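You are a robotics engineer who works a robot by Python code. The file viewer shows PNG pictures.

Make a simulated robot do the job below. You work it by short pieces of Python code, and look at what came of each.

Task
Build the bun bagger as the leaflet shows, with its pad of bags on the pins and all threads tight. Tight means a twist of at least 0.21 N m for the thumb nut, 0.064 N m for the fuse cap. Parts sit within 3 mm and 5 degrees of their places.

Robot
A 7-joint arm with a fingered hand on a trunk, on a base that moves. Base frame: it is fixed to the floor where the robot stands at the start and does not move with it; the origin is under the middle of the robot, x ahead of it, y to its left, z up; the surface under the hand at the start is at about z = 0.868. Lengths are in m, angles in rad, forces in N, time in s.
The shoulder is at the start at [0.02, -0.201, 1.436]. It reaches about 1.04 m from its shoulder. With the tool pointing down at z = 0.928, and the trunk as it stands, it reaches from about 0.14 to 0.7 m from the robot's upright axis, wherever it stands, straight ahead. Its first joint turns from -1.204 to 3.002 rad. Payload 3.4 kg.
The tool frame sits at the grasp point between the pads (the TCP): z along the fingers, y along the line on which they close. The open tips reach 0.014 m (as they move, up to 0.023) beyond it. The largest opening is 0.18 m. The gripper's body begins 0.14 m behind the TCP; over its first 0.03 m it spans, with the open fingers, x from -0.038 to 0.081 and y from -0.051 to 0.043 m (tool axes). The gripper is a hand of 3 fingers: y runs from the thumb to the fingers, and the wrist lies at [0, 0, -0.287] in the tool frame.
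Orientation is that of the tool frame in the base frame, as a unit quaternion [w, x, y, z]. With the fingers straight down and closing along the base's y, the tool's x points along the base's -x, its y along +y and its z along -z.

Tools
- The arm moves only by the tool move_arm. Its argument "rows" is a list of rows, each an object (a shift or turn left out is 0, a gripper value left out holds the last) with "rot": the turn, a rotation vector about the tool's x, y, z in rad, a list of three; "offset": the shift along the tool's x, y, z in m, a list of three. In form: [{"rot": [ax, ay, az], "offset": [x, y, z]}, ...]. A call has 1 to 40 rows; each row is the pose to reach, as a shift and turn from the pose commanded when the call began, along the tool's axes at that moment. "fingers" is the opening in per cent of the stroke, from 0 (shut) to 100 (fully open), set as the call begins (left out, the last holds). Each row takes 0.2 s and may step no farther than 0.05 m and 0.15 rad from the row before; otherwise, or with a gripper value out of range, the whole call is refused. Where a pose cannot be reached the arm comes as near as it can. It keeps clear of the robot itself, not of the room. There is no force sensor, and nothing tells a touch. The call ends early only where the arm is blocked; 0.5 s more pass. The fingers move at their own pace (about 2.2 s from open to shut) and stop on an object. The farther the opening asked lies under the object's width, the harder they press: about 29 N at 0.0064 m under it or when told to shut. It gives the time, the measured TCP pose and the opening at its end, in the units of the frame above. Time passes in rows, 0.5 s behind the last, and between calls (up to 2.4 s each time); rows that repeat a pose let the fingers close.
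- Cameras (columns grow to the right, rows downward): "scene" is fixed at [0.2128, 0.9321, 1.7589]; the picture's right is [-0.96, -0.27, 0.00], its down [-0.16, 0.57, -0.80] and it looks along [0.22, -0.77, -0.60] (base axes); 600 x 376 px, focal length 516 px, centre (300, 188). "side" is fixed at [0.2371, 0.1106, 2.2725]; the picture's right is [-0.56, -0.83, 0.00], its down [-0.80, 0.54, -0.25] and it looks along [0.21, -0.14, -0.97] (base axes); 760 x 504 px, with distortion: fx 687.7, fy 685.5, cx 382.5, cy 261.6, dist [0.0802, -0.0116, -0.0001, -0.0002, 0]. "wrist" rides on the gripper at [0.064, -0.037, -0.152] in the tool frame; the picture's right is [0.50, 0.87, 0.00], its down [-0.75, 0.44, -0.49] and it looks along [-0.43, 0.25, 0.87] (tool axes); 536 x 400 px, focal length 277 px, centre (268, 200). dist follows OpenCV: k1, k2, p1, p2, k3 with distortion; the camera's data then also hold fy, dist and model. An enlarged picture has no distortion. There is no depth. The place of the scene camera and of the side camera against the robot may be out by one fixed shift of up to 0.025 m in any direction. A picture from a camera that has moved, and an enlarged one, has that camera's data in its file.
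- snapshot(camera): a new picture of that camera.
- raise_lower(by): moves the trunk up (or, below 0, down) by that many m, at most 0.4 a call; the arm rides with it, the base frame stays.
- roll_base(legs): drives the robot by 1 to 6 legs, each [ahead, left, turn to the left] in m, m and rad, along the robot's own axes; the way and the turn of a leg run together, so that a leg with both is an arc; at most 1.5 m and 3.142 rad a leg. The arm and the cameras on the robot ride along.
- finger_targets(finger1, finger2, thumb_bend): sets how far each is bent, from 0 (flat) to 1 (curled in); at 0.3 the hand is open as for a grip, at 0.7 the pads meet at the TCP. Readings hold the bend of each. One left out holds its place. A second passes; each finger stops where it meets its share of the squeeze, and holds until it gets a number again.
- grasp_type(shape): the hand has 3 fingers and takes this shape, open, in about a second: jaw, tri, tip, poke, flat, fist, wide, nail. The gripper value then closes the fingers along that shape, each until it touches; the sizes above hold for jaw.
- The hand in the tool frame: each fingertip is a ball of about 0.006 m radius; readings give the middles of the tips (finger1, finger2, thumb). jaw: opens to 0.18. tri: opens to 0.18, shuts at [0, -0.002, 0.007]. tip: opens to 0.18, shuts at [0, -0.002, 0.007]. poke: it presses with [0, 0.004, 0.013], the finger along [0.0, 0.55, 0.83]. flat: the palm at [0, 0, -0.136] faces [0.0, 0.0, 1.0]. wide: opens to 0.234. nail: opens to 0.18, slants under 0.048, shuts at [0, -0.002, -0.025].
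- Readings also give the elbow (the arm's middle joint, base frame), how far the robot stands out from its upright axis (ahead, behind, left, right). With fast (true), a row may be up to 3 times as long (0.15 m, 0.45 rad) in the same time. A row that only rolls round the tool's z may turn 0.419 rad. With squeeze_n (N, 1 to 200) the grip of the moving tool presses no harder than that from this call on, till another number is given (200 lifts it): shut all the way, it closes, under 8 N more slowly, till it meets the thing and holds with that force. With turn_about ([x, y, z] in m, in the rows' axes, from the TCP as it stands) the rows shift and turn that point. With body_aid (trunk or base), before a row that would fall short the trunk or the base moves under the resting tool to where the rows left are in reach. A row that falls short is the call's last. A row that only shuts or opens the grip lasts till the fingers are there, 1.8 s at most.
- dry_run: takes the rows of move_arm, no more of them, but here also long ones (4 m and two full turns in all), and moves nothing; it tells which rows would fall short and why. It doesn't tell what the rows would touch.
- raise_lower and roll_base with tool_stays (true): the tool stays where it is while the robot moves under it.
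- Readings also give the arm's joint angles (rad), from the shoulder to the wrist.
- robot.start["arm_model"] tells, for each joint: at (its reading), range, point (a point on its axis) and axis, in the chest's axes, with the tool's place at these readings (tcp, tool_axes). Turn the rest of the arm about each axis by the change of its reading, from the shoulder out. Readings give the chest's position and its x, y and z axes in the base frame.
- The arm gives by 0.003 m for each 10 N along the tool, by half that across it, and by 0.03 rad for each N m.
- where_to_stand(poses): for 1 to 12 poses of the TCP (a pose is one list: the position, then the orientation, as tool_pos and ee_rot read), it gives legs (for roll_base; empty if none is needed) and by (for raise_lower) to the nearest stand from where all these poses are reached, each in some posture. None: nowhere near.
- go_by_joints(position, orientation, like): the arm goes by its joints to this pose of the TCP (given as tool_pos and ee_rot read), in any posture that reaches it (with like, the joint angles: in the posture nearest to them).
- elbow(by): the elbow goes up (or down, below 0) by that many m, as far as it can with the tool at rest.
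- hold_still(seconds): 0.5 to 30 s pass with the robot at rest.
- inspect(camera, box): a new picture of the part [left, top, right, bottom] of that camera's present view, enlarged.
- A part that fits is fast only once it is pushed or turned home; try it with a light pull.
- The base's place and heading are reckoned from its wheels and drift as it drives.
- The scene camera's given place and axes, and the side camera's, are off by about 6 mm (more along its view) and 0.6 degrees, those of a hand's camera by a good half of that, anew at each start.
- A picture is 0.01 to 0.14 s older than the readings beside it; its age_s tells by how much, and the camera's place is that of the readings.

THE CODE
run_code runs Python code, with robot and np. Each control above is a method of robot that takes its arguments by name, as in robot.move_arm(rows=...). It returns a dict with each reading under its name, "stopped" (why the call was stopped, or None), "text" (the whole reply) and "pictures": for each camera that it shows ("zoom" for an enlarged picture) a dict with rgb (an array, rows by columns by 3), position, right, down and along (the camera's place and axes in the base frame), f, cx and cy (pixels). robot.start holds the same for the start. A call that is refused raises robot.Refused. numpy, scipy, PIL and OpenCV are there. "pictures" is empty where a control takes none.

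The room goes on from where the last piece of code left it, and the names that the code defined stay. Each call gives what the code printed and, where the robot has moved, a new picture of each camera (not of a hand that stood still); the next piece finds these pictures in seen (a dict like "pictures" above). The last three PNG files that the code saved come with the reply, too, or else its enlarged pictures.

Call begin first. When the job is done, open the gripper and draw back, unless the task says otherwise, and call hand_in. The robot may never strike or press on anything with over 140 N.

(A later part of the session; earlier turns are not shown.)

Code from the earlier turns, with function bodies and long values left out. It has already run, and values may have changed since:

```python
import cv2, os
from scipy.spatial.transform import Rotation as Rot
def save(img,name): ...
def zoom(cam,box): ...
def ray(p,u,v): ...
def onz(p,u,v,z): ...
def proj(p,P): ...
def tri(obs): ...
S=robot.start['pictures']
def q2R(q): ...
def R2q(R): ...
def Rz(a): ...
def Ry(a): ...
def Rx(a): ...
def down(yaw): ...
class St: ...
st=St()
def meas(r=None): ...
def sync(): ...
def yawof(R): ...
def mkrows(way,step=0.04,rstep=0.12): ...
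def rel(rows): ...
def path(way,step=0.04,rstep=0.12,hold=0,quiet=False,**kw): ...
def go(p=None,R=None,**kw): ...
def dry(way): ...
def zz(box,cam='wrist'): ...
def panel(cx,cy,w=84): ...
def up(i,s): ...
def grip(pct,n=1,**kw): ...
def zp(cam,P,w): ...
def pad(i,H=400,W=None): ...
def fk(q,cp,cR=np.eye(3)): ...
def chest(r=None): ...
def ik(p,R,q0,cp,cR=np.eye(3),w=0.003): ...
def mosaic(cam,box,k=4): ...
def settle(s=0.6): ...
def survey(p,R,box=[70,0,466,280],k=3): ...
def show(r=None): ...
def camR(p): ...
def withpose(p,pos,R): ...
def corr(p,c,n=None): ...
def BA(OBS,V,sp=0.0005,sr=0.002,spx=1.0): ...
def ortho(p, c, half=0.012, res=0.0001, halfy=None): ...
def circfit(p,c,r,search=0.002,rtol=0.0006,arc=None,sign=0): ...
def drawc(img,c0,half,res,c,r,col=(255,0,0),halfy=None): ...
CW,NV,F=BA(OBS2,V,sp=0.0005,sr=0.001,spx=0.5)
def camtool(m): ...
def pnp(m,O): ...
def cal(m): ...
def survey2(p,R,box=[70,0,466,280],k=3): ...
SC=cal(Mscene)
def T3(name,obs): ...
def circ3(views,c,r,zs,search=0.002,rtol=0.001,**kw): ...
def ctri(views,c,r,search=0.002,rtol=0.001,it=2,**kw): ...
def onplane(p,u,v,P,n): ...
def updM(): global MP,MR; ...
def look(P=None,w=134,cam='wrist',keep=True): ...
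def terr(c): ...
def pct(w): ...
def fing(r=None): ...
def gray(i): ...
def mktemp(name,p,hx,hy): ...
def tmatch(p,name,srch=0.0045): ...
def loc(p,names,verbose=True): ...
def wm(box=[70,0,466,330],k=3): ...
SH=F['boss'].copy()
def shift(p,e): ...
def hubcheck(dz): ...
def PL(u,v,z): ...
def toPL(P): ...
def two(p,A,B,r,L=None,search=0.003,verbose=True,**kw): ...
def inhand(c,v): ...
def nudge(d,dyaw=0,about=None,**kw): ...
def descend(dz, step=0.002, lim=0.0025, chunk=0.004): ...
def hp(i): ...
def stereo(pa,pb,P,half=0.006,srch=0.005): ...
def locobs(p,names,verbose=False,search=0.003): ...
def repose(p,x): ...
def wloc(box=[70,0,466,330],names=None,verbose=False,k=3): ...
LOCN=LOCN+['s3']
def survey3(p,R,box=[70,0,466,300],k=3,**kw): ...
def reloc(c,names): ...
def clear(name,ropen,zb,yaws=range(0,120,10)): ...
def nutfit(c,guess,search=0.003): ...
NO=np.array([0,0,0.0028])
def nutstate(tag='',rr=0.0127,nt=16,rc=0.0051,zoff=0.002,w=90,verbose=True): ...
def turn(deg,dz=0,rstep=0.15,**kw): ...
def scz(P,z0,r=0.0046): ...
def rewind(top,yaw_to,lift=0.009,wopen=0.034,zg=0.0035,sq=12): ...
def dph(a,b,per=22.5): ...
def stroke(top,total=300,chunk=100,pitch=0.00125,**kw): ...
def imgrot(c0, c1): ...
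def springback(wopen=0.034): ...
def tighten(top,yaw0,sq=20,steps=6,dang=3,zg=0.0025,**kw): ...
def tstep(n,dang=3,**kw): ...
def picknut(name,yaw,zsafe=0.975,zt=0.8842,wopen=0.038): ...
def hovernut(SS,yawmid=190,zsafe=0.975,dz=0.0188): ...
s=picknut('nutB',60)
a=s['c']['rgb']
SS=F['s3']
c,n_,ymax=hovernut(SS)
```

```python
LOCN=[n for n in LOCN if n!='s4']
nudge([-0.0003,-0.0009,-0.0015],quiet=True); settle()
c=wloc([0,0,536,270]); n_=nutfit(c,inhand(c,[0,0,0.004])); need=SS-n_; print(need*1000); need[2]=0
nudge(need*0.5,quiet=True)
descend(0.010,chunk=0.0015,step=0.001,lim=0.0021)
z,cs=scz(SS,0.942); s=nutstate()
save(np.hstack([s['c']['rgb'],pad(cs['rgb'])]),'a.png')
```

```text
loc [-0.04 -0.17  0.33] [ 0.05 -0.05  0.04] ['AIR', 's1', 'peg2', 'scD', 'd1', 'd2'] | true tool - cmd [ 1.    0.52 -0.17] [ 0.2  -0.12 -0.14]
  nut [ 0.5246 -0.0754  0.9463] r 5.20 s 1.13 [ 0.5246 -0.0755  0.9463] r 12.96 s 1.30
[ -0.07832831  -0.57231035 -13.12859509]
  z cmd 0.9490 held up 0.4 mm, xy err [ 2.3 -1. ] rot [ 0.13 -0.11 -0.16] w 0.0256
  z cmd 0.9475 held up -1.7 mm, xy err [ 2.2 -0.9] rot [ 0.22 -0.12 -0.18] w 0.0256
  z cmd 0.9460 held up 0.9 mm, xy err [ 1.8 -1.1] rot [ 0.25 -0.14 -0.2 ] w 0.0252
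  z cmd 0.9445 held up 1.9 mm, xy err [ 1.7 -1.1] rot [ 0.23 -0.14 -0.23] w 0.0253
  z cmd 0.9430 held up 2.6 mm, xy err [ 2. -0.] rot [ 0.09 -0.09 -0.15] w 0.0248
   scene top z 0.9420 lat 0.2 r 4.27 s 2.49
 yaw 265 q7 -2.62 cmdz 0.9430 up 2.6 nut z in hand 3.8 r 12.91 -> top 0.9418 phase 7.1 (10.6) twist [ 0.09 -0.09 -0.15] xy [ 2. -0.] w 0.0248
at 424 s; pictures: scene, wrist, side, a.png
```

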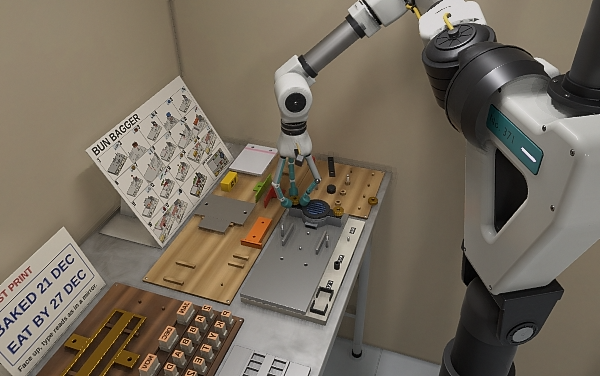

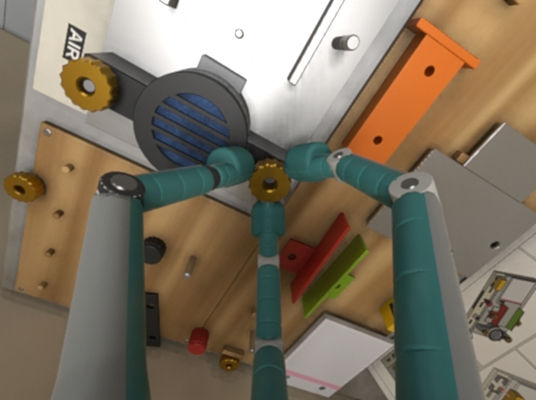

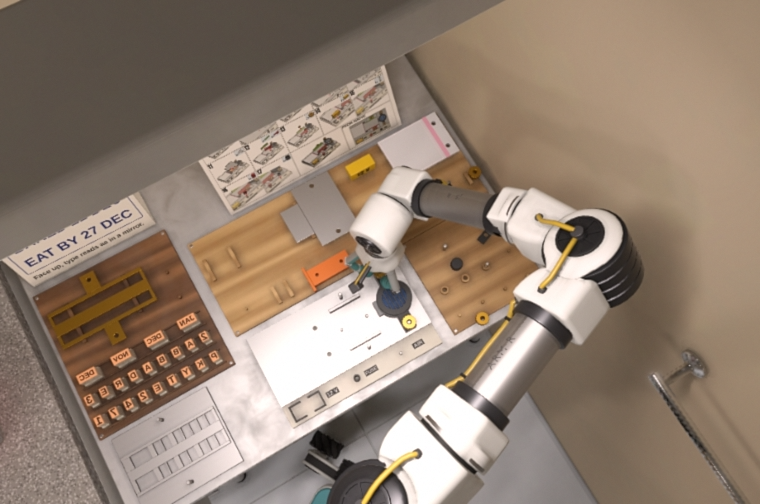

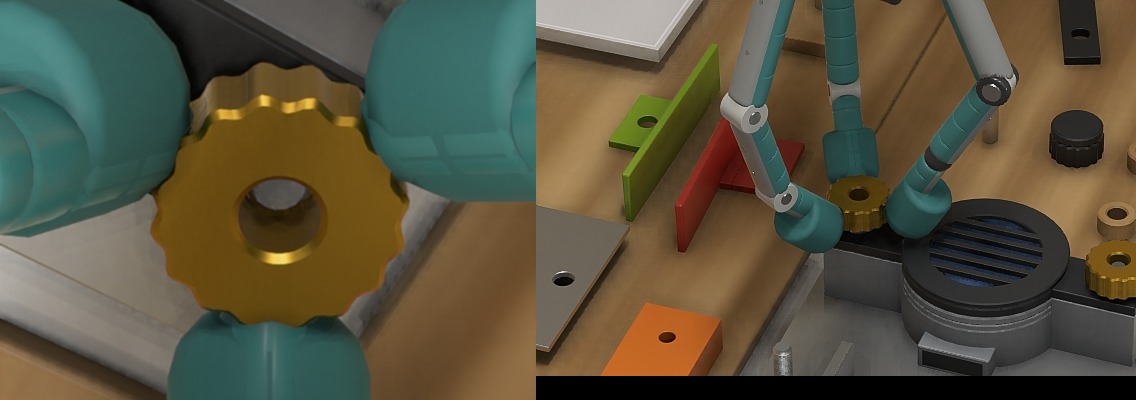

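```python
nudge([0,0,0.001],quiet=True)
top=0.942; top,hit=stroke(top); z,cs=scz(SS,top); print('top model %.4f'%top,hit)
for k in range(5):
    if hit: break
    rewind(top,263); top,hit=stroke(top,chunk=100 if k<3 else 60); z,cs=scz(SS,top); print('stroke',k,'top model %.4f'%top,hit,st.r['elbow'])
save(cs['rgb'],'b.png')
```

```text
start yaw 265 q7 -2.62 cmdz 0.9440 up 1.7 nut z in hand 3.7 r 12.91 -> top 0.9420 phase 7.2 (11.2) twist [ 0.09 -0.09 -0.16] xy [ 2. -0.] w 0.0248
       yaw 165 q7 -0.87 cmdz 0.9437 up 1.8 nut z in hand 4.1 r 12.82 -> top 0.9413 phase 6.7 (14.3) twist [ 0.06 -0.16 -0.02] xy [0.8 0.4] w 0.0253
       yaw 65 q7 0.89 cmdz 0.9433 up 0.4 nut z in hand 1.8 r 12.93 -> top 0.9419 phase 6.6 (15.9) twist [-0.14 -0.26 -0.14] xy [1.5 0.6] w 0.0261
       yaw 325 q7 2.62 cmdz 0.9430 up 1.6 nut z in hand 2.9 r 12.94 -> top 0.9416 phase 5.6 (11.3) twist [0.02 0.02 0.02] xy [ 2.1 -0.1] w 0.026
   scene top z 0.9419 lat 1.1 r 4.45 s 1.53
top model 0.9410 False
 start yaw 263 q7 -2.57 cmdz 0.9445 up 0.6 nut z in hand 4.7 r 12.98 -> top 0.9403 phase 9.9 (12.3) twist [-0.07 -0.14  0.03] xy [ 1.9 -1.2] w 0.0235
       yaw 163 q7 -0.83 cmdz 0.9441 up -0.2 nut z in hand 4.2 r 12.93 -> top 0.9397 phase 10.2 (18.1) twist [ 0.09  0.07 -0.03] xy [ 1.4 -0.4] w 0.0234
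       yaw 63 q7 0.93 cmdz 0.9438 up 0.7 nut z in hand 2.7 r 12.90 -> top 0.9418 phase 10.4 (18.5) twist [-0.08 -0.24 -0.2 ] xy [ 1.6 -0.1] w 0.0235
       yaw 323 q7 2.66 cmdz 0.9434 up 0.0 nut z in hand 4.5 r 12.96 -> top 0.9389 phase 9.4 (11.9) twist [ 0.08 -0.07  0.01] xy [ 3.5 -1.8] w 0.0239
   scene top z 0.9403 lat 1.5 r 4.10 s 1.13
stroke 0 top model 0.9399 False [0.2857, -0.218, 1.4614]
 start yaw 263 q7 -2.57 cmdz 0.9434 up 0.8 nut z in hand 5.1 r 12.66 -> top 0.9391 phase -7.0 (6.4) twist [ 0.05 -0.09 -0.04] xy [ 1.  -0.5] w 0.0261
       yaw 163 q7 -0.83 cmdz 0.9431 up 1.0 nut z in hand 6.4 r 12.84 -> top 0.9377 phase -4.7 (13.6) twist [ 0.15 -0.08 -0.2 ] xy [-0.3 -0.5] w 0.0264
       yaw 63 q7 0.93 cmdz 0.9427 up 0.9 nut z in hand 5.6 r 12.91 -> top 0.9381 phase -5.6 (17.3) twist [-0.08 -0.17 -0.12] xy [2.6 1. ] w 0.0258
       yaw 323 q7 2.68 cmdz 0.9424 up 1.6 nut z in hand 6.9 r 12.84 -> top 0.9370 phase -6.7 (8.3) twist [-0.13 -0.2  -0.33] xy [ 3.7 -0.6] w 0.0252
   scene top z 0.9397 lat 1.1 r 4.45 s 1.11
stroke 1 top model 0.9389 False [0.2886, -0.2179, 1.4632]
 start yaw 263 q7 -2.56 cmdz 0.9424 up 1.2 nut z in hand 5.8 r 12.76 -> top 0.9378 phase 0.2 (9.1) twist [-0.1  -0.15 -0.13] xy [ 1.5 -1.5] w 0.0261
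       yaw 163 q7 -0.83 cmdz 0.9420 up 1.6 nut z in hand 6.6 r 12.82 -> top 0.9371 phase 1.8 (14.6) twist [0.21 0.22 0.01] xy [0.5 0.7] w 0.0261
       yaw 63 q7 0.93 cmdz 0.9417 up 1.0 nut z in hand 4.1 r 12.64 -> top 0.9385 phase 1.4 (17.5) twist [-0.08 -0.18 -0.21] xy [1.9 0.3] w 0.0253
       yaw 323 q7 2.66 cmdz 0.9413 up 0.5 nut z in hand 6.5 r 12.96 -> top 0.9353 phase 0.3 (10.0) twist [ 0.12 -0.06 -0.18] xy [ 3.2 -1.4] w 0.0258
   scene top z 0.9388 lat 0.9 r 4.53 s 1.18
stroke 2 top model 0.9378 False [0.2847, -0.2172, 1.4619]
 start yaw 263 q7 -2.57 cmdz 0.9413 up 0.5 nut z in hand 6.5 r 13.05 -> top 0.9353 phase 7.3 (9.1) twist [ 0.03 -0.12 -0.13] xy [ 1.4 -2.4] w 0.0248
       yaw 203 q7 -1.51 cmdz 0.9411 up 1.0 nut z in hand 6.8 r 12.93 -> top 0.9353 phase 7.2 (10.0) twist [-0.12 -0.06 -0.09] xy [ 1.8 -1.3] w 0.0241
       yaw 143 q7 -0.46 cmdz 0.9409 up 0.6 nut z in hand 5.7 r 12.85 -> top 0.9358 phase 7.2 (16.6) twist [-0.29  0.13 -0.34] xy [ 0.2 -0.1] w 0.0249
       yaw 83 q7 0.57 cmdz 0.9407 up 1.0 nut z in hand 4.8 r 12.69 -> top 0.9369 phase 7.6 (16.5) twist [ 0.17  0.06 -0.17] xy [1.1 2. ] w 0.0249
       yaw 23 q7 1.62 cmdz 0.9405 up 1.6 nut z in hand 4.8 r 13.02 -> top 0.9372 phase 6.4 (8.8) twist [ 0.05 -0.2  -0.28] xy [2.7 0.2] w 0.0248
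       yaw 323 q7 2.67 cmdz 0.9403 up 1.7 nut z in hand 5.9 r 12.72 -> top 0.9361 phase 2.2 (7.9) twist [ 0.18 -0.2  -0.2 ] xy [ 3.4 -0.7] w 0.0242
   scene top z 0.9378 lat 1.2 r 4.37 s 1.20
stroke 3 top model 0.9368 True [0.2882, -0.2172, 1.4627]
at 498 s; pictures: scene, wrist, side, b.png
```

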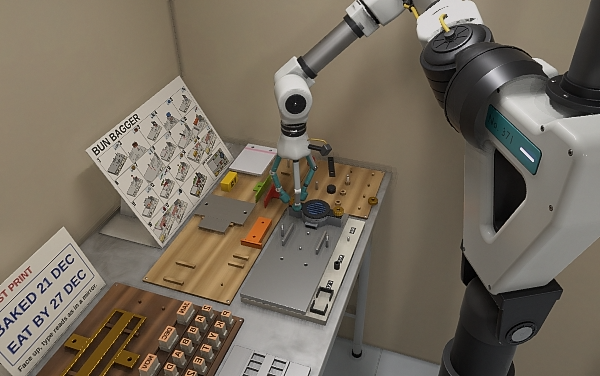

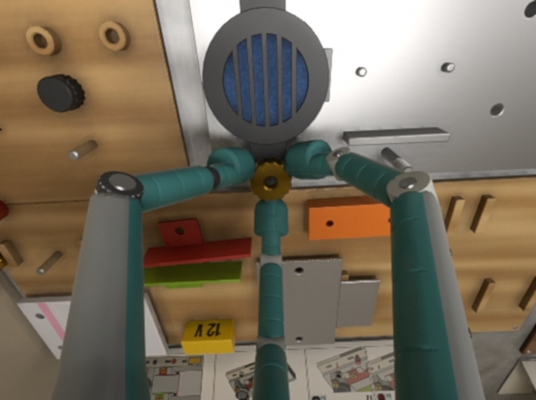

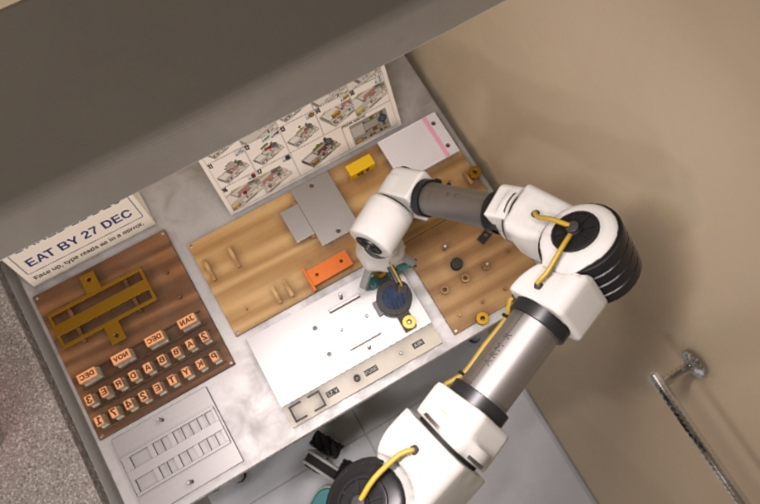

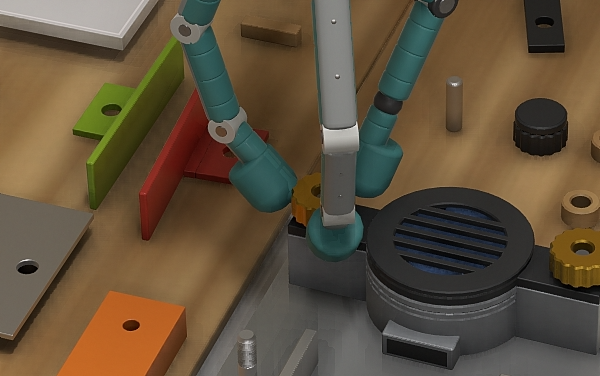

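```python
def tighten2(top,yaw0,sq=25,dang=8,maxn=11,target=0.66,zg=0.0022,**kw):
    rewind(top,yaw0,zg=zg,sq=sq); fing(); tw=[]
    for i in range(maxn+1):
        if i: turn(dang,rstep=0.07)
        s=nutstate(verbose=False,**kw); c=s['c']; ya=yawof(st.R)%360; tw.append(s['tw'])
        print('yaw %.0f nut abs %.1f (%.1f) twist %.2f xy'%(ya,(s['ph']-ya)%22.5,s['ph'],s['tw']),np.round((c['tp']-st.p)*1000,1),'zin %.1f'%(s['zin']*1000),'w',st.r['width'])
        if i>2 and np.mean(tw[-2:])+0.12>target: break
    return s
s=tighten2(0.937,245)
tq=springback(); s=nutstate(); z,cs=scz(SS,0.937)
save(np.hstack([s['c']['rgb'],pad(cs['rgb'])]),'a.png')
```

```text
w 0.0227 bend [0.65, 0.66, 0.65] tips [[0.0162, 0.0086, 0.0071], [-0.0143, 0.0079, 0.007], [-0.0005, -0.0157, 0.0057]]
yaw 245 nut abs 16.7 (-8.3) twist -0.26 xy [ 0.8 -0.9  1.3] zin 4.8 w 0.0227
yaw 237 nut abs 16.8 (6.3) twist 0.32 xy [ 0.3 -1.9  0.5] zin 6.2 w 0.0223
yaw 229 nut abs 22.4 (3.9) twist 0.41 xy [ 0.2 -1.3  1.1] zin 6.6 w 0.0225
yaw 221 nut abs 9.9 (5.9) twist 0.30 xy [ 0.8 -2.2  0.8] zin 5.7 w 0.0229
yaw 213 nut abs 19.2 (7.2) twist 0.58 xy [ 0.1 -0.3  0.2] zin 5.3 w 0.0228
yaw 205 nut abs 4.4 (6.9) twist 0.46 xy [ 0.8 -1.   1. ] zin 5.8 w 0.0226
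yaw 197 nut abs 12.1 (6.6) twist 0.61 xy [ 0.2 -0.6  0.6] zin 5.5 w 0.0226
yaw 189 nut abs 19.5 (6.0) twist 0.53 xy [-0.9 -1.2  1.1] zin 6.1 w 0.0225
loc [0.96 1.91 0.19] [0.04 0.01 0.03] ['h1', 's2', 's1', 'peg1', 'peg2', 'd2', 's3'] | true tool - cmd [0.   0.77 1.3 ] [-0.13  0.05  0.56]
[1.045, 1.841, -1.765, 1.822, -1.618, 0.86, -1.283] [1.045, 1.845, -1.763, 1.824, -1.618, 0.862, -1.276]
['h1', 'h2', 's2', 's1', 'peg1', 'peg2', 'd2', 's3'] shift [ 0.71 -2.14  0.68] rot deg [ 0.035  0.033 -0.568] => torque 0.33 N m res 1.34
 yaw 189 q7 -1.28 cmdz 0.9392 up 2.0 nut z in hand 8.3 r 12.93 -> top 0.9329 phase 5.8 (12.4) twist [-0.06  0.1   0.02] xy [-0.7 -2.8] w 0.0345
   scene top z 0.9379 lat 1.2 r 4.10 s 0.87
at 515 s; pictures: scene, wrist, side, a.png
```

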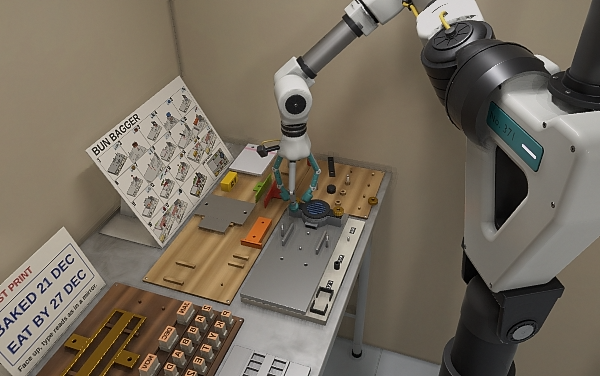

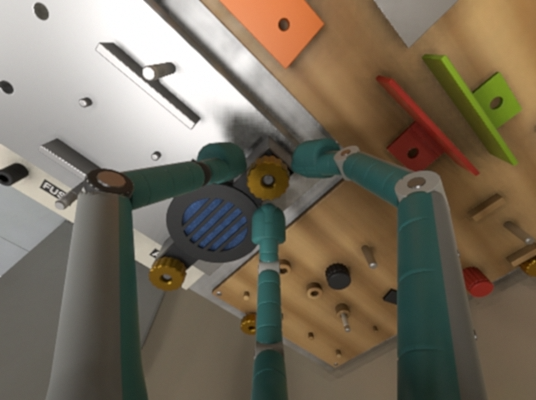

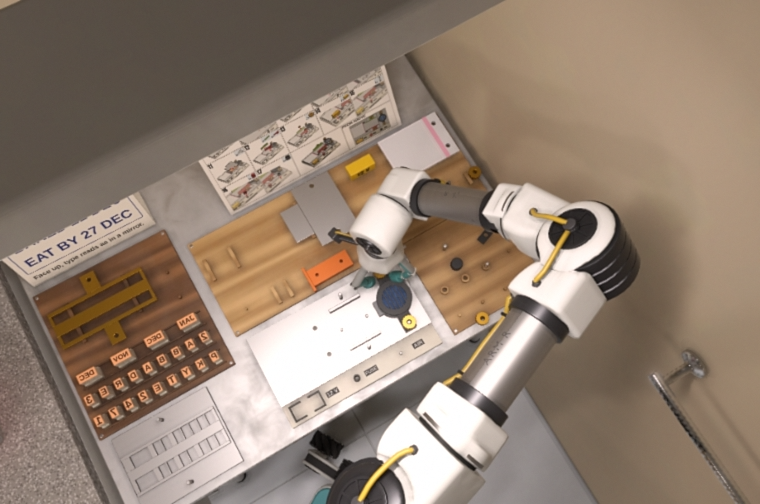

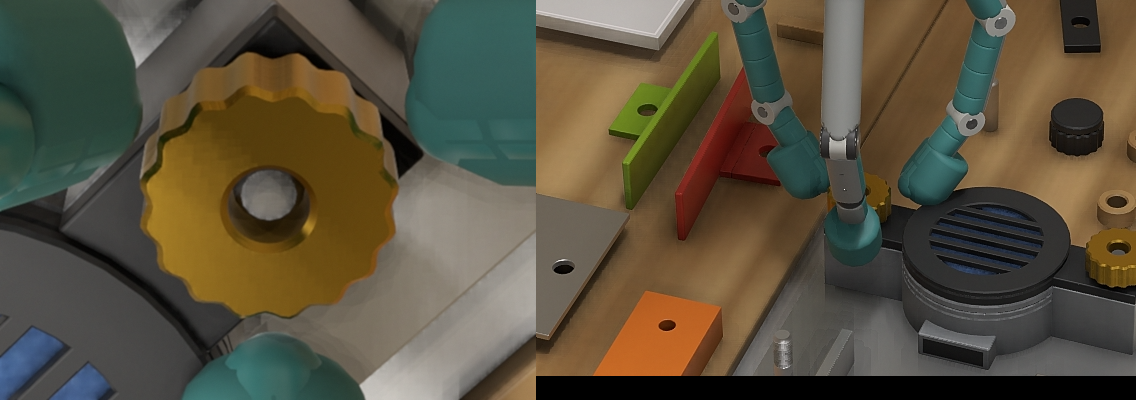

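```python
nudge([0.0005,0,0],quiet=True)
s=tighten2(0.937,235,dang=7,maxn=4,target=0.8)
tq=springback()
nudge([0,0,0.04],step=0.01,quiet=True); go([0.50,-0.08,0.985],down(240),quiet=True); settle()
c=wloc([0,0,536,300]); cs=look(SH+[0,0,0.04],100,'scene')
for k in ('s3','s4'):
    scz(F[k],0.937); ctri([c,cs],[F[k][0],F[k][1],0.937],0.0047,0.002,0.0005,sign=1)
save(np.hstack([pad(c['rgb'],800)[:,200:1400],pad(cs['rgb'],800)]),'a.png')
```

```text
w 0.0245 bend [0.65, 0.66, 0.64] tips [[0.0149, 0.0102, 0.0071], [-0.0131, 0.0077, 0.0064], [0.0006, -0.0169, 0.0063]]
yaw 235 nut abs 18.2 (5.7) twist -0.28 xy [-0.6 -1.9  0.6] zin 6.3 w 0.0245
yaw 228 nut abs 18.9 (-0.6) twist 0.17 xy [-0.8 -2.2  1.1] zin 6.4 w 0.0246
yaw 221 nut abs 18.8 (-7.7) twist -0.07 xy [ 0.4 -2.8  1.1] zin 6.4 w 0.0246
yaw 214 nut abs 19.9 (8.9) twist 0.52 xy [-0.8 -0.8 -0.8] zin 7.2 w 0.0244
yaw 207 nut abs 8.6 (-9.4) twist 0.51 xy [ 1.7 -1.6  0.6] zin 5.9 w 0.0247
loc [-1.74  1.31 -0.38] [-0.02  0.    0.02] ['s2', 's1', 'peg1', 'peg2', 'scC', 'd2', 's3'] | true tool - cmd [-0.05 -0.4   0.23] [-0.09 -0.08  0.53]
[0.976, 1.847, -1.705, 1.829, -1.606, 0.846, -1.595] [0.976, 1.847, -1.703, 1.827, -1.604, 0.848, -1.59]
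['s2', 's1', 'peg1', 'peg2', 'scC', 'd2', 's3'] shift [ 1.36 -0.75  0.68] rot deg [ 0.029  0.034 -0.518] => torque 0.30 N m res 30.02
loc [-0.89  1.43  0.82] [0.03 0.   0.04] ['AIR', 's1', 'peg2', 'air', 'scC', 'd2'] | true tool - cmd [ 0.63 -0.7   0.05] [ 0.03 -0.08 -0.01]
   scene top z 0.9369 lat 0.2 r 4.28 s 2.47
[ 0.5234 -0.068   0.9441] r [4.87, 4.99] [[-4.6, 1.1], [-2.7, -0.1]]
   scene top z 0.9369 lat 0.0 r 4.33 s 1.96
[ 0.4093 -0.0667  0.9366] r [4.6, 4.42] [[-0.8, 0.7], [-0.5, 0.4]]
at 531 s; pictures: scene, wrist, side, a.png
```

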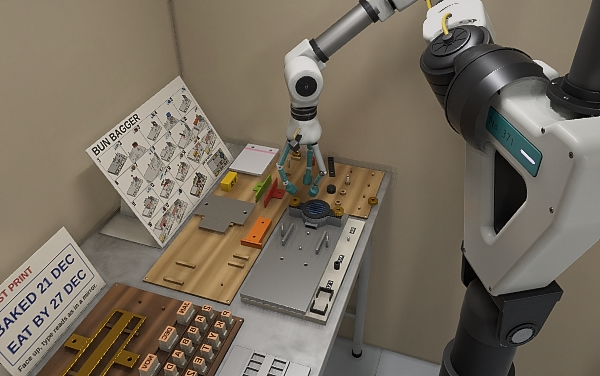

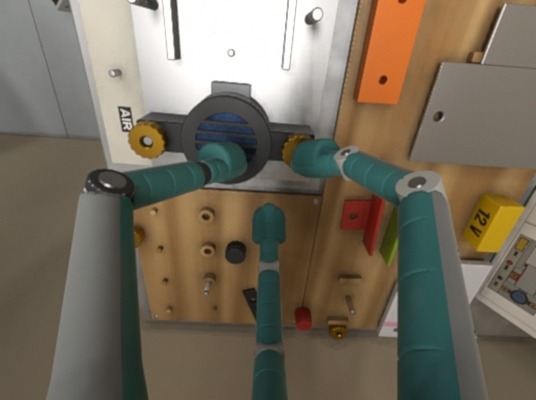

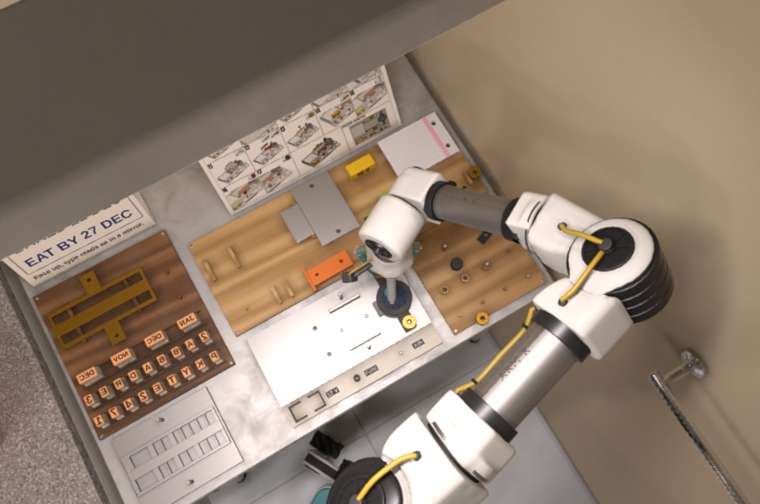

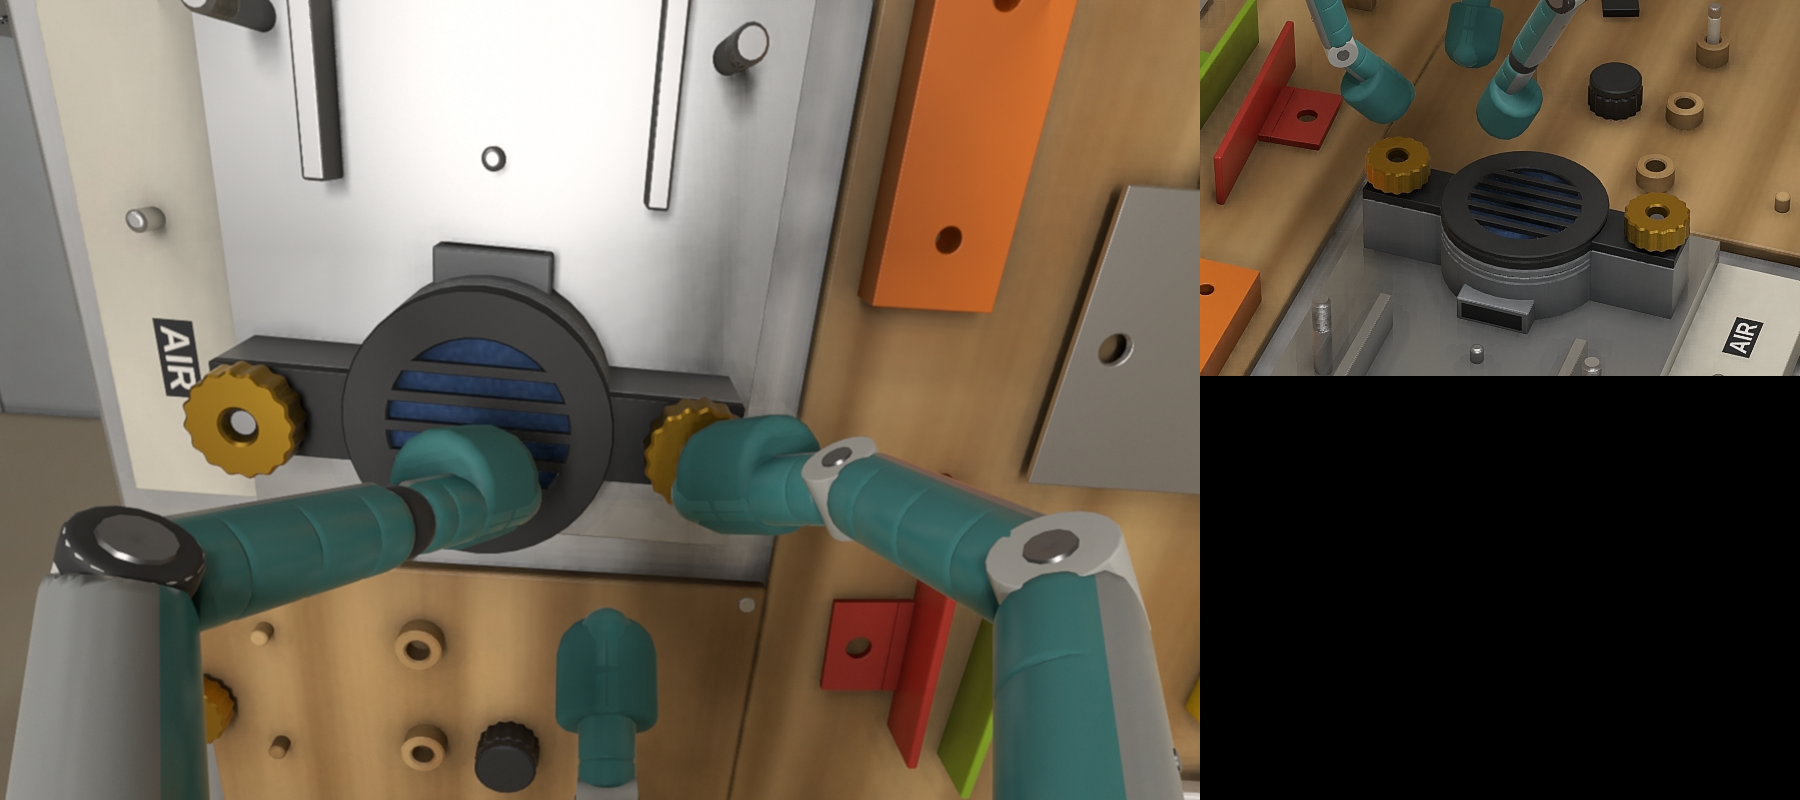

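```python
w0=dict(S['wrist']); w0['cam']='wrist'; w0=cal(w0)
for k,uv in dict(h1=(393.5,132.5),boss=(310,28),d1=(314,166),d2=(286,141),peg2=(352,64),peg1=(387,93)).items(): print(k,np.round((F[k]-onz(w0,*uv,F[k][2]))*1000,1))
def wall_y(x): return -0.402-0.07*(x-0.35)
WN=np.array([0.07,1,0]); WN=WN/np.linalg.norm(WN)
def wallgap(q=None,r=None):
    r=r or st.r; q=np.array(r['joint angles'] if q is None else q); p,R,pts,ax=fk(q,*chest(r)); wr=p-R[:,2]*0.287; a6=ax[5]
    def d(P): return (P[1]-wall_y(P[0]))*WN[1]
    e=0.05*np.sqrt(1-(a6@WN)**2)
    g=dict(house=min(d(wr-a6*0.10),d(wr+a6*0.06))-e,elbow=d(pts[3])-0.11,palm=d(p-R[:,2]*0.14)-0.052,cam=d(p+R@np.array([0.075,-0.043,-0.15]))-0.02)
    w=r['width']; rk=0.060+w*0.2
    g['knuck']=min(d(p+R@np.array([rk*np.cos(a),rk*np.sin(a),-0.07])) for a in np.radians([30,150,270]))-0.008
    return {k:round(float(v),3) for k,v in g.items()}
print(wallgap())
N=F['pin2']
go([N[0],N[1],0.975],down(120),quiet=True,fingers=pct(0.024),rstep=0.15)
go([N[0],N[1],0.925],step=0.015); settle(); print(wallgap())
c=look(N,110); cs=look(N,100,'scene'); terr(c)
print(circfit(c,N,0.003,0.003,0.0006)); print(circfit(cs,N,0.003,0.003,0.0006))
save(np.hstack([c['rgb'],pad(cs['rgb']),ortho(c,N,0.02,0.0001)]),'a.png')
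```

```text
h1 [-0.9 -0.5  0. ]
boss [-1.5  0.4  0. ]
d1 [-2.6 -1.5  0. ]
d2 [ 5.2 -4.1  0. ]
peg2 [-2.3  1.3  0. ]
peg1 [-1.6  1.   0. ]
{'house': 0.22, 'elbow': 0.056, 'palm': 0.28, 'cam': 0.398, 'knuck': 0.257}
t 535.3 p [ 0.5021 -0.2253  0.9254] yaw 120.1 z [-0.002  0.001 -1.   ] w 0.0248 err [-0.8 -2.2  0.4] rerr [0.06 0.1  0.1 ] q [ 0.98  1.94 -1.92  1.55 -1.23  0.7  -0.65] elb [ 0.26 -0.22  1.49] 
{'house': 0.086, 'elbow': 0.054, 'palm': 0.137, 'cam': 0.131, 'knuck': 0.116}
camera-derived tool [ 0.5028 -0.2242  0.9241] minus cmd [-0.06 -1.07 -0.93] [0.06 0.06 0.12]
(array([ 0.50262503, -0.22404178,  0.89537241]), np.float64(0.0028033565082140775), np.float64(1.8654415607452393))
(array([ 0.50306851, -0.22566583,  0.89537241]), np.float64(0.0028966143304179387), np.float64(1.2507119178771973))
at 536 s; pictures: scene, wrist, side, a.png
```

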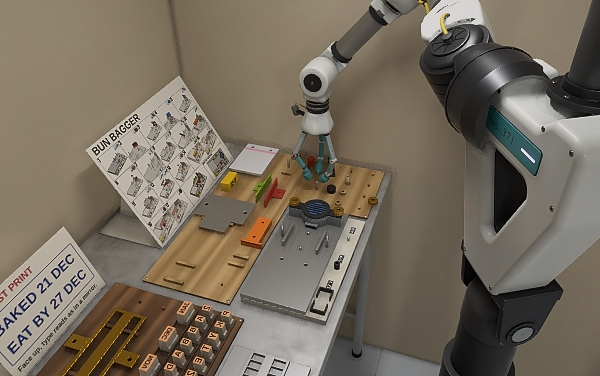

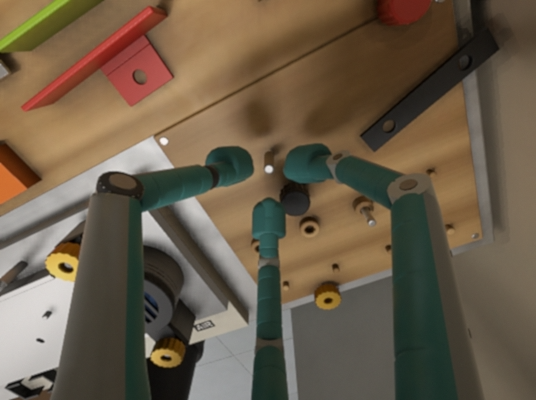

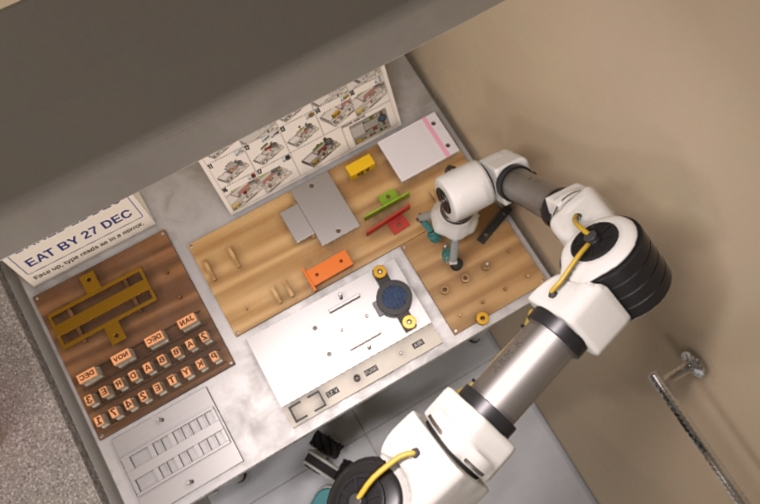

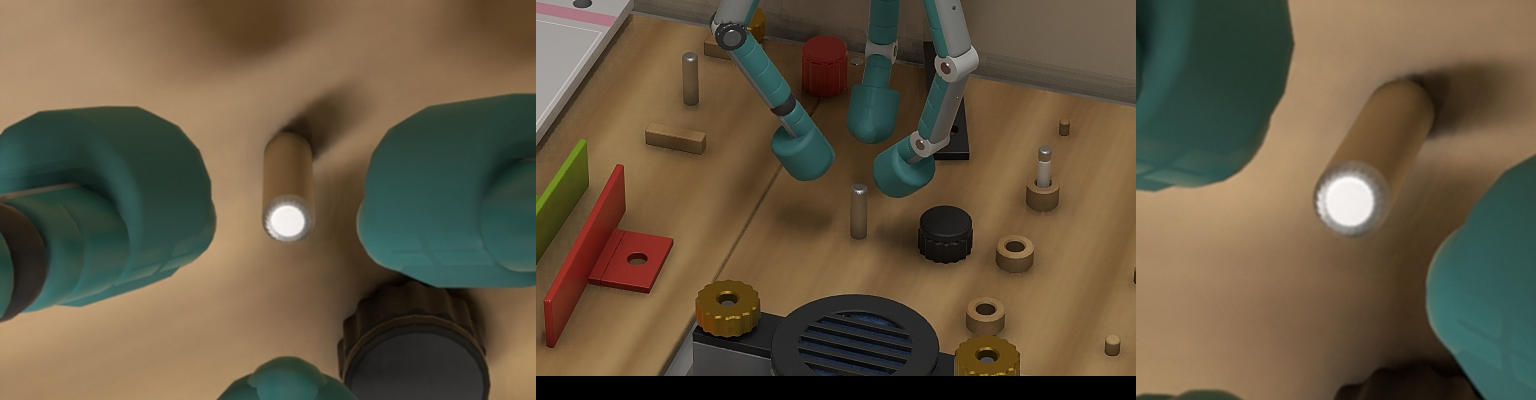

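```python
def centre_on(N,r,tol=0.0005,n=4,w=90,**kw):
    for i in range(n):
        c=look(N,w); n_,r_,s_=circfit(c,N,r,0.003,0.0005,**kw)
        # in-hand offset, using the known height of the feature below the commanded tool
        o=np.array(c['position']); dzw=(N[2]-st.p[2]); d=n_-o; P=o+d*((c['tp'][2]+dzw)-o[2])/d[2]; off=P-c['tp']; off[2]=0
        print('  centre off',np.round(off[:2]*1000,2),'r %.2f s %.2f'%(r_*1000,s_))
        if np.linalg.norm(off)<tol or i==n-1: return c
        nudge(off*0.7,quiet=True); settle(0.5)
N=np.array([0.5028,-0.2238,0.8962])
go([N[0]-0.0003,N[1]+0.0006,0.8985],step=0.007); settle()
c=centre_on(N,0.0028); a=c['rgb']
grip(0,1,squeeze_n=6); settle(1.5); fing()
c=look(N,90); b=c['rgb']; print(circfit(c,N,0.0028,0.003,0.0005)[0]-c['tp']); cs0=look(N,100,'scene')
nudge([0,0,0.03],step=0.005,quiet=True); settle(); fing()
c=look(st.p,90); cs=look(st.p-[0,0,0.01],100,'scene')
save(np.vstack([np.hstack([a,b,c['rgb']]),pad(np.hstack([cs0['rgb'],cs['rgb']]),400,1608)]),'a.png')
```

```text
t 537.1 p [ 0.5027 -0.2242  0.8997] yaw 120.3 z [-0.002  0.004 -1.   ] w 0.0248 err [ 0.2 -1.   1.2] rerr [0.21 0.14 0.25] q [ 0.98  1.89 -1.98  1.51 -1.2   0.64 -0.67] elb [ 0.28 -0.22  1.47] 
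  centre off [ 0.01 -0.51] r 2.82 s 1.68
  centre off [0.2  0.53] r 2.82 s 1.67
  centre off [0.06 0.03] r 2.82 s 1.70
w 0.0027 bend [0.69, 0.69, 0.7] tips [[0.0079, 0.0049, 0.0077], [-0.0083, 0.0051, 0.0075], [0.0003, -0.0055, 0.0071]]
[-0.00367903 -0.00170379 -0.002529  ]
w 0.0035 bend [0.69, 0.69, 0.71] tips [[0.0079, 0.0049, 0.0077], [-0.0083, 0.0051, 0.0075], [0.0003, -0.0055, 0.0071]]
at 545 s; pictures: scene, wrist, side, a.png
```

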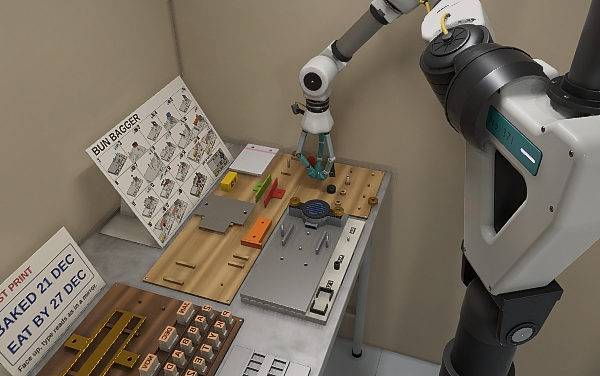

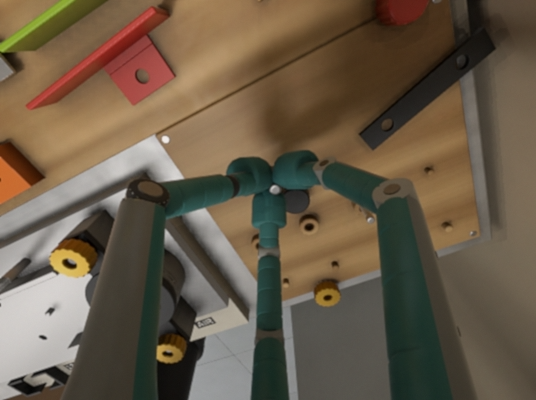

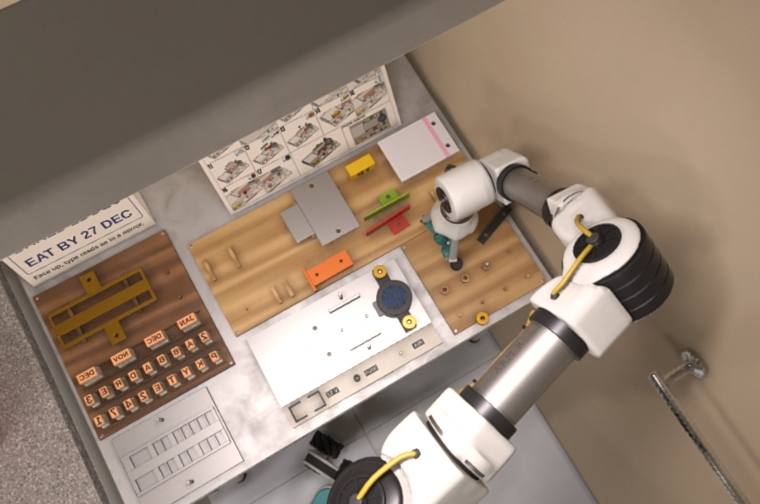

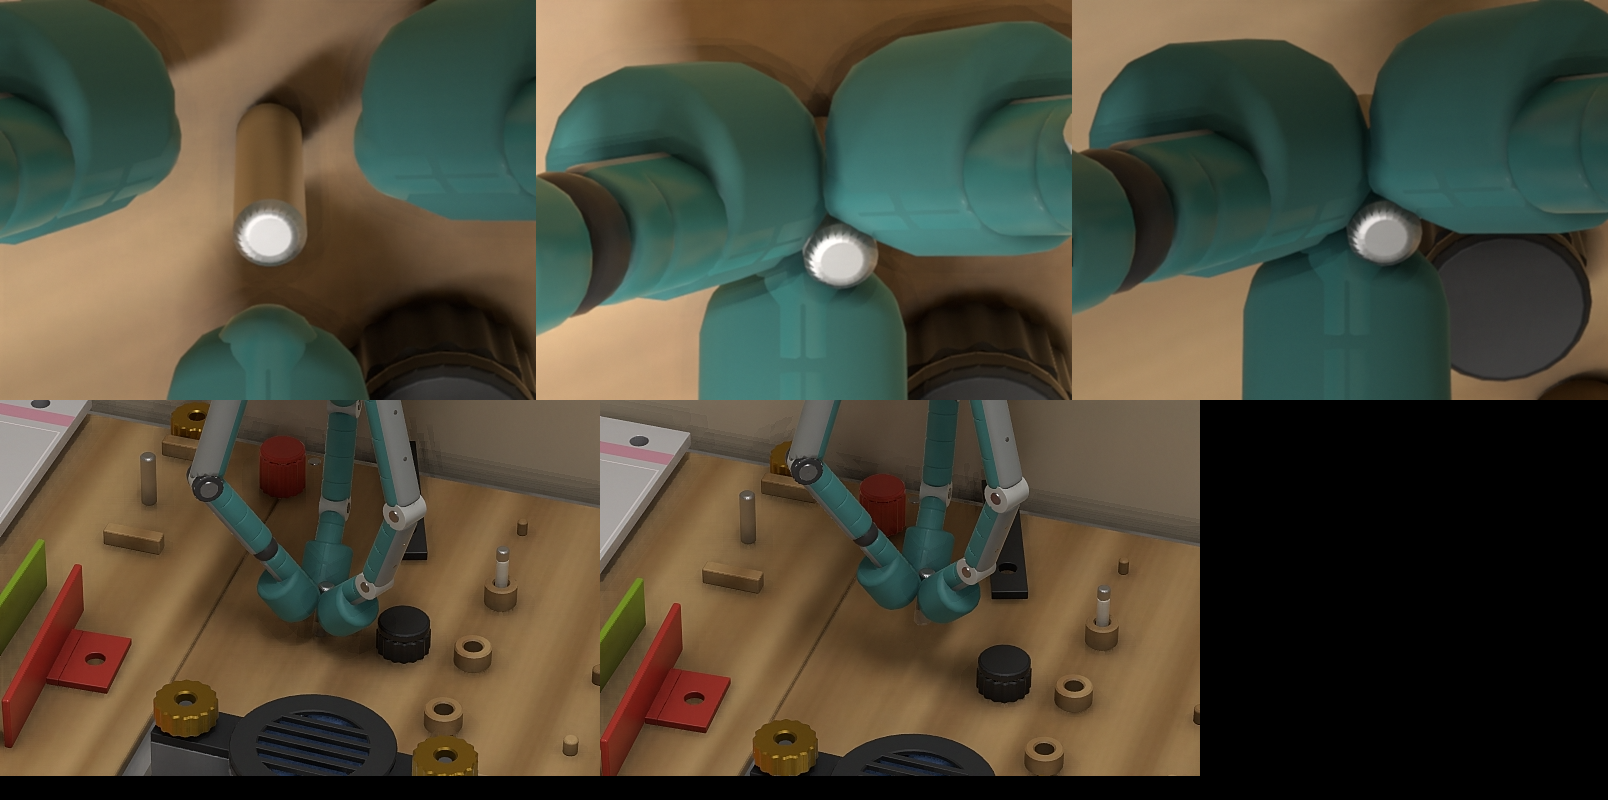

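```python
go([st.p[0],st.p[1],0.98],step=0.02,quiet=True)
go([0.47,0.18,0.99],step=0.025,quiet=True)
def showcam(roll,P=[0.47,0.22,0.99],tilt=42):
    d=np.array(SC['position'])-P; az=np.degrees(np.arctan2(d[1],d[0]))
    R=Rz(az)@Ry(-tilt)@Rz(-az)@down(roll)
    go(P,R,quiet=True,rstep=0.1); settle(0.8)
    cw=look(st.p,90); cs=look(st.p+st.R[:,2]*0.015,100,'scene'); return cw,cs
PV=[showcam(120),showcam(210)]
show(); fing()
save(np.vstack([np.hstack([up(pad(cs['rgb'])[100:300,200:400],3),pad(cw['rgb'],600)]) for cw,cs in PV]),'a.png')
```

```text
t 558.1 p [0.4689 0.2202 0.9896] yaw 207.2 z [-0.221  0.632 -0.742] w 0.0051 err [-1.1  0.2 -0.4] rerr [ 0.04  0.07 -0.06] q [ 0.75  1.62 -1.59  1.96 -0.81  0.64 -2.02] elb [ 0.36 -0.19  1.42] 
w 0.0051 bend [0.69, 0.69, 0.71] tips [[0.0076, 0.0058, 0.0058], [-0.0089, 0.0048, 0.0056], [-0.0001, -0.0037, 0.0055]]
at 558 s; pictures: scene, wrist, side, a.png
```

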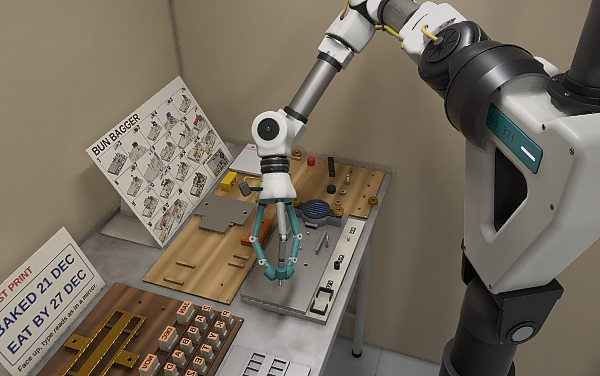

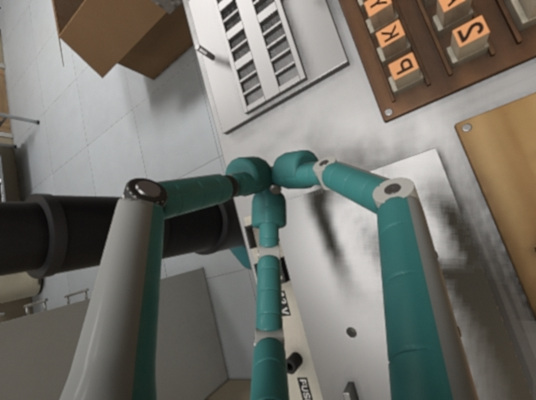

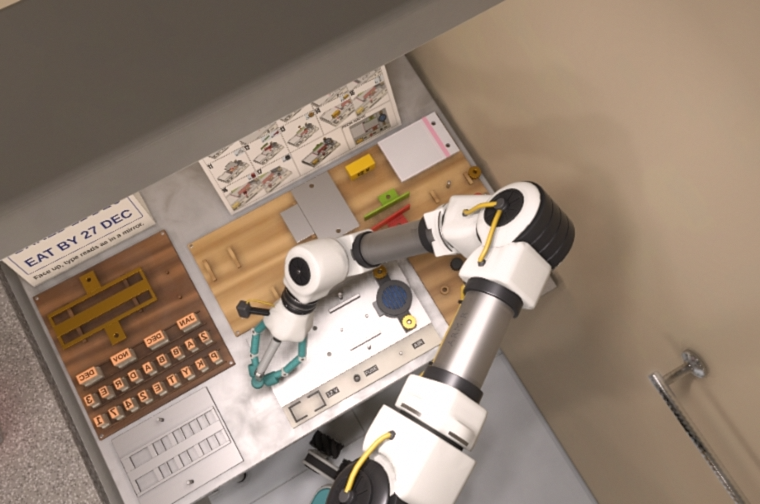

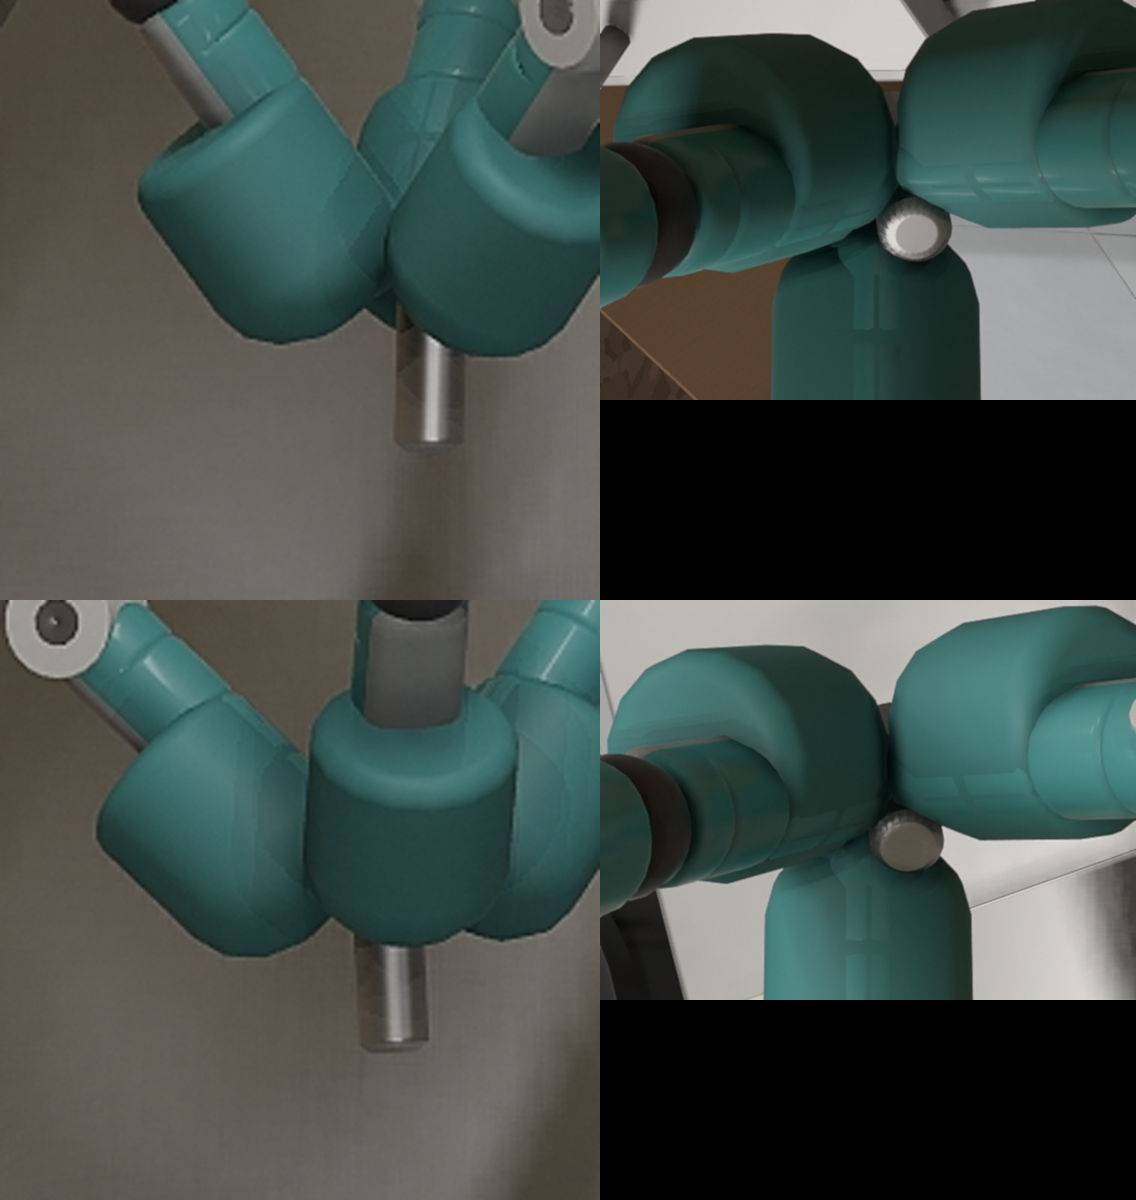

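```python
def totool(p,cw): return withpose(p,cw['tR'].T@(np.array(p['position'])-cw['tp']),cw['tR'].T@camR(p))
def axis_from(views,segs):
    ns=[]
    for p,(a,b) in zip(views,segs):
        n=np.cross(ray(p,*a)[1],ray(p,*b)[1]); ns.append(n/np.linalg.norm(n))
    d=np.cross(*ns); d/=np.linalg.norm(d); return d*np.sign(d[2])
def U3(x,y): return (200+x/3,100+y/3)
vs=[totool(cs,cw) for cw,cs in PV]
B,res=tri([(vs[0],*U3(430,448)),(vs[1],*U3(396,450))]); print(B,res)
d=axis_from(vs,[(U3(431,330),U3(429,448)),(U3(390,345),U3(396,450))]); print(d)
for cw,cs in PV:
    g=cw['tp']+cw['tR']@np.array([0,0.004,0.0025]); ct=totool(cw,cw); print(circfit(ct,np.array([0,0.004,0.0025]),0.0028,0.002,0.0004))
```

```text
[-0.00101479  0.0034161   0.03144778] [array([-0.1,  1.7]), array([-0.2, -1.7])]
[ 0.00217648 -0.06349644  0.99797969]
(array([-0.00087789,  0.0052391 ,  0.0025    ]), np.float64(0.002884537319595684), np.float64(1.6948744058609009))
(array([-0.00054776,  0.0054163 ,  0.0025    ]), np.float64(0.0029715448601858392), np.float64(1.3622612953186035))
at 558 s; pictures: none, as the robot has not moved
```

```python
def Rfor(d,yaw):
    d=np.array(d,float)/np.linalg.norm(d); ax=np.cross(d,[0,0,1.]); s=np.linalg.norm(ax)
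    return down(yaw)@(Rot.from_rotvec(ax/s*np.arcsin(s)).as_matrix() if s>1e-9 else np.eye(3))
PT=np.array([-0.0005,0.0053,0.002]); PB=np.array([-0.0009,0.0035,0.031]); dP=(PB-PT)/np.linalg.norm(PB-PT)
Rp=Rfor(dP,150); print(Rp@dP)
Hh=F['h1']; OFFS=np.array([0.0009,-0.0004,0])
tg=Hh+[0,0,0.004]-Rp@PB-OFFS
go(tg+[0,0,0.04],Rp,quiet=True,rstep=0.15); go(tg,step=0.01); settle()
def pincheck(Hh,names=None,rtop=0.0028):
    c=wloc([0,40,536,330],names); ct=totool(c,c); t,r_,s_=circfit(ct,PT,rtop,0.002,0.0004); top=inhand(c,t); bot=inhand(c,t+PB-PT)
    cs=look(Hh+[0,0,0.005],100,'scene'); im=up(cs['rgb'][110:270,220:380],4)
    for P,col in ((bot,(255,0,0)),(Hh,(0,255,0)),(top,(255,255,0))):
        u,v=(proj(cs,P)[0]-[220,110])*4; cv2.drawMarker(im,(int(u),int(v)),col,cv2.MARKER_CROSS,14,1)
    print('top in tool',np.round(t*1000,1),'r %.2f s %.2f'%(r_*1000,s_),'need',np.round((Hh-bot)*1000,2)); return c,bot,im
names=[n for n in LOCN if n not in('h1','s3')]
c,bot,im=pincheck(Hh,names)
save(np.hstack([im,pad(c['rgb'],640)[:,400:1200]]),'a.png')
```

```text
[ 0.  0. -1.]
t 561.7 p [0.5124 0.0937 0.9264] yaw 150.0 z [-0.019 -0.061 -0.998] w 0.0051 err [ 0.7 -1.5  1.2] rerr [-0.04 -0.03 -0.05] q [ 0.7   1.51 -1.26  2.03 -1.92  1.16  0.02] elb [ 0.39 -0.17  1.39] 
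loc [ 0.74  0.25 -0.51] [0.   0.05 0.04] ['FUSE', 'V12', 's1', 'peg1'] | true tool - cmd [ 1.09 -0.72  1.11] [-0.01 -0.21  0.03]
top in tool [-0.5  4.6  2. ] r 2.96 s 1.80 need [-0.64 -0.24 -5.06]
at 562 s; pictures: scene, wrist, side, a.png
```

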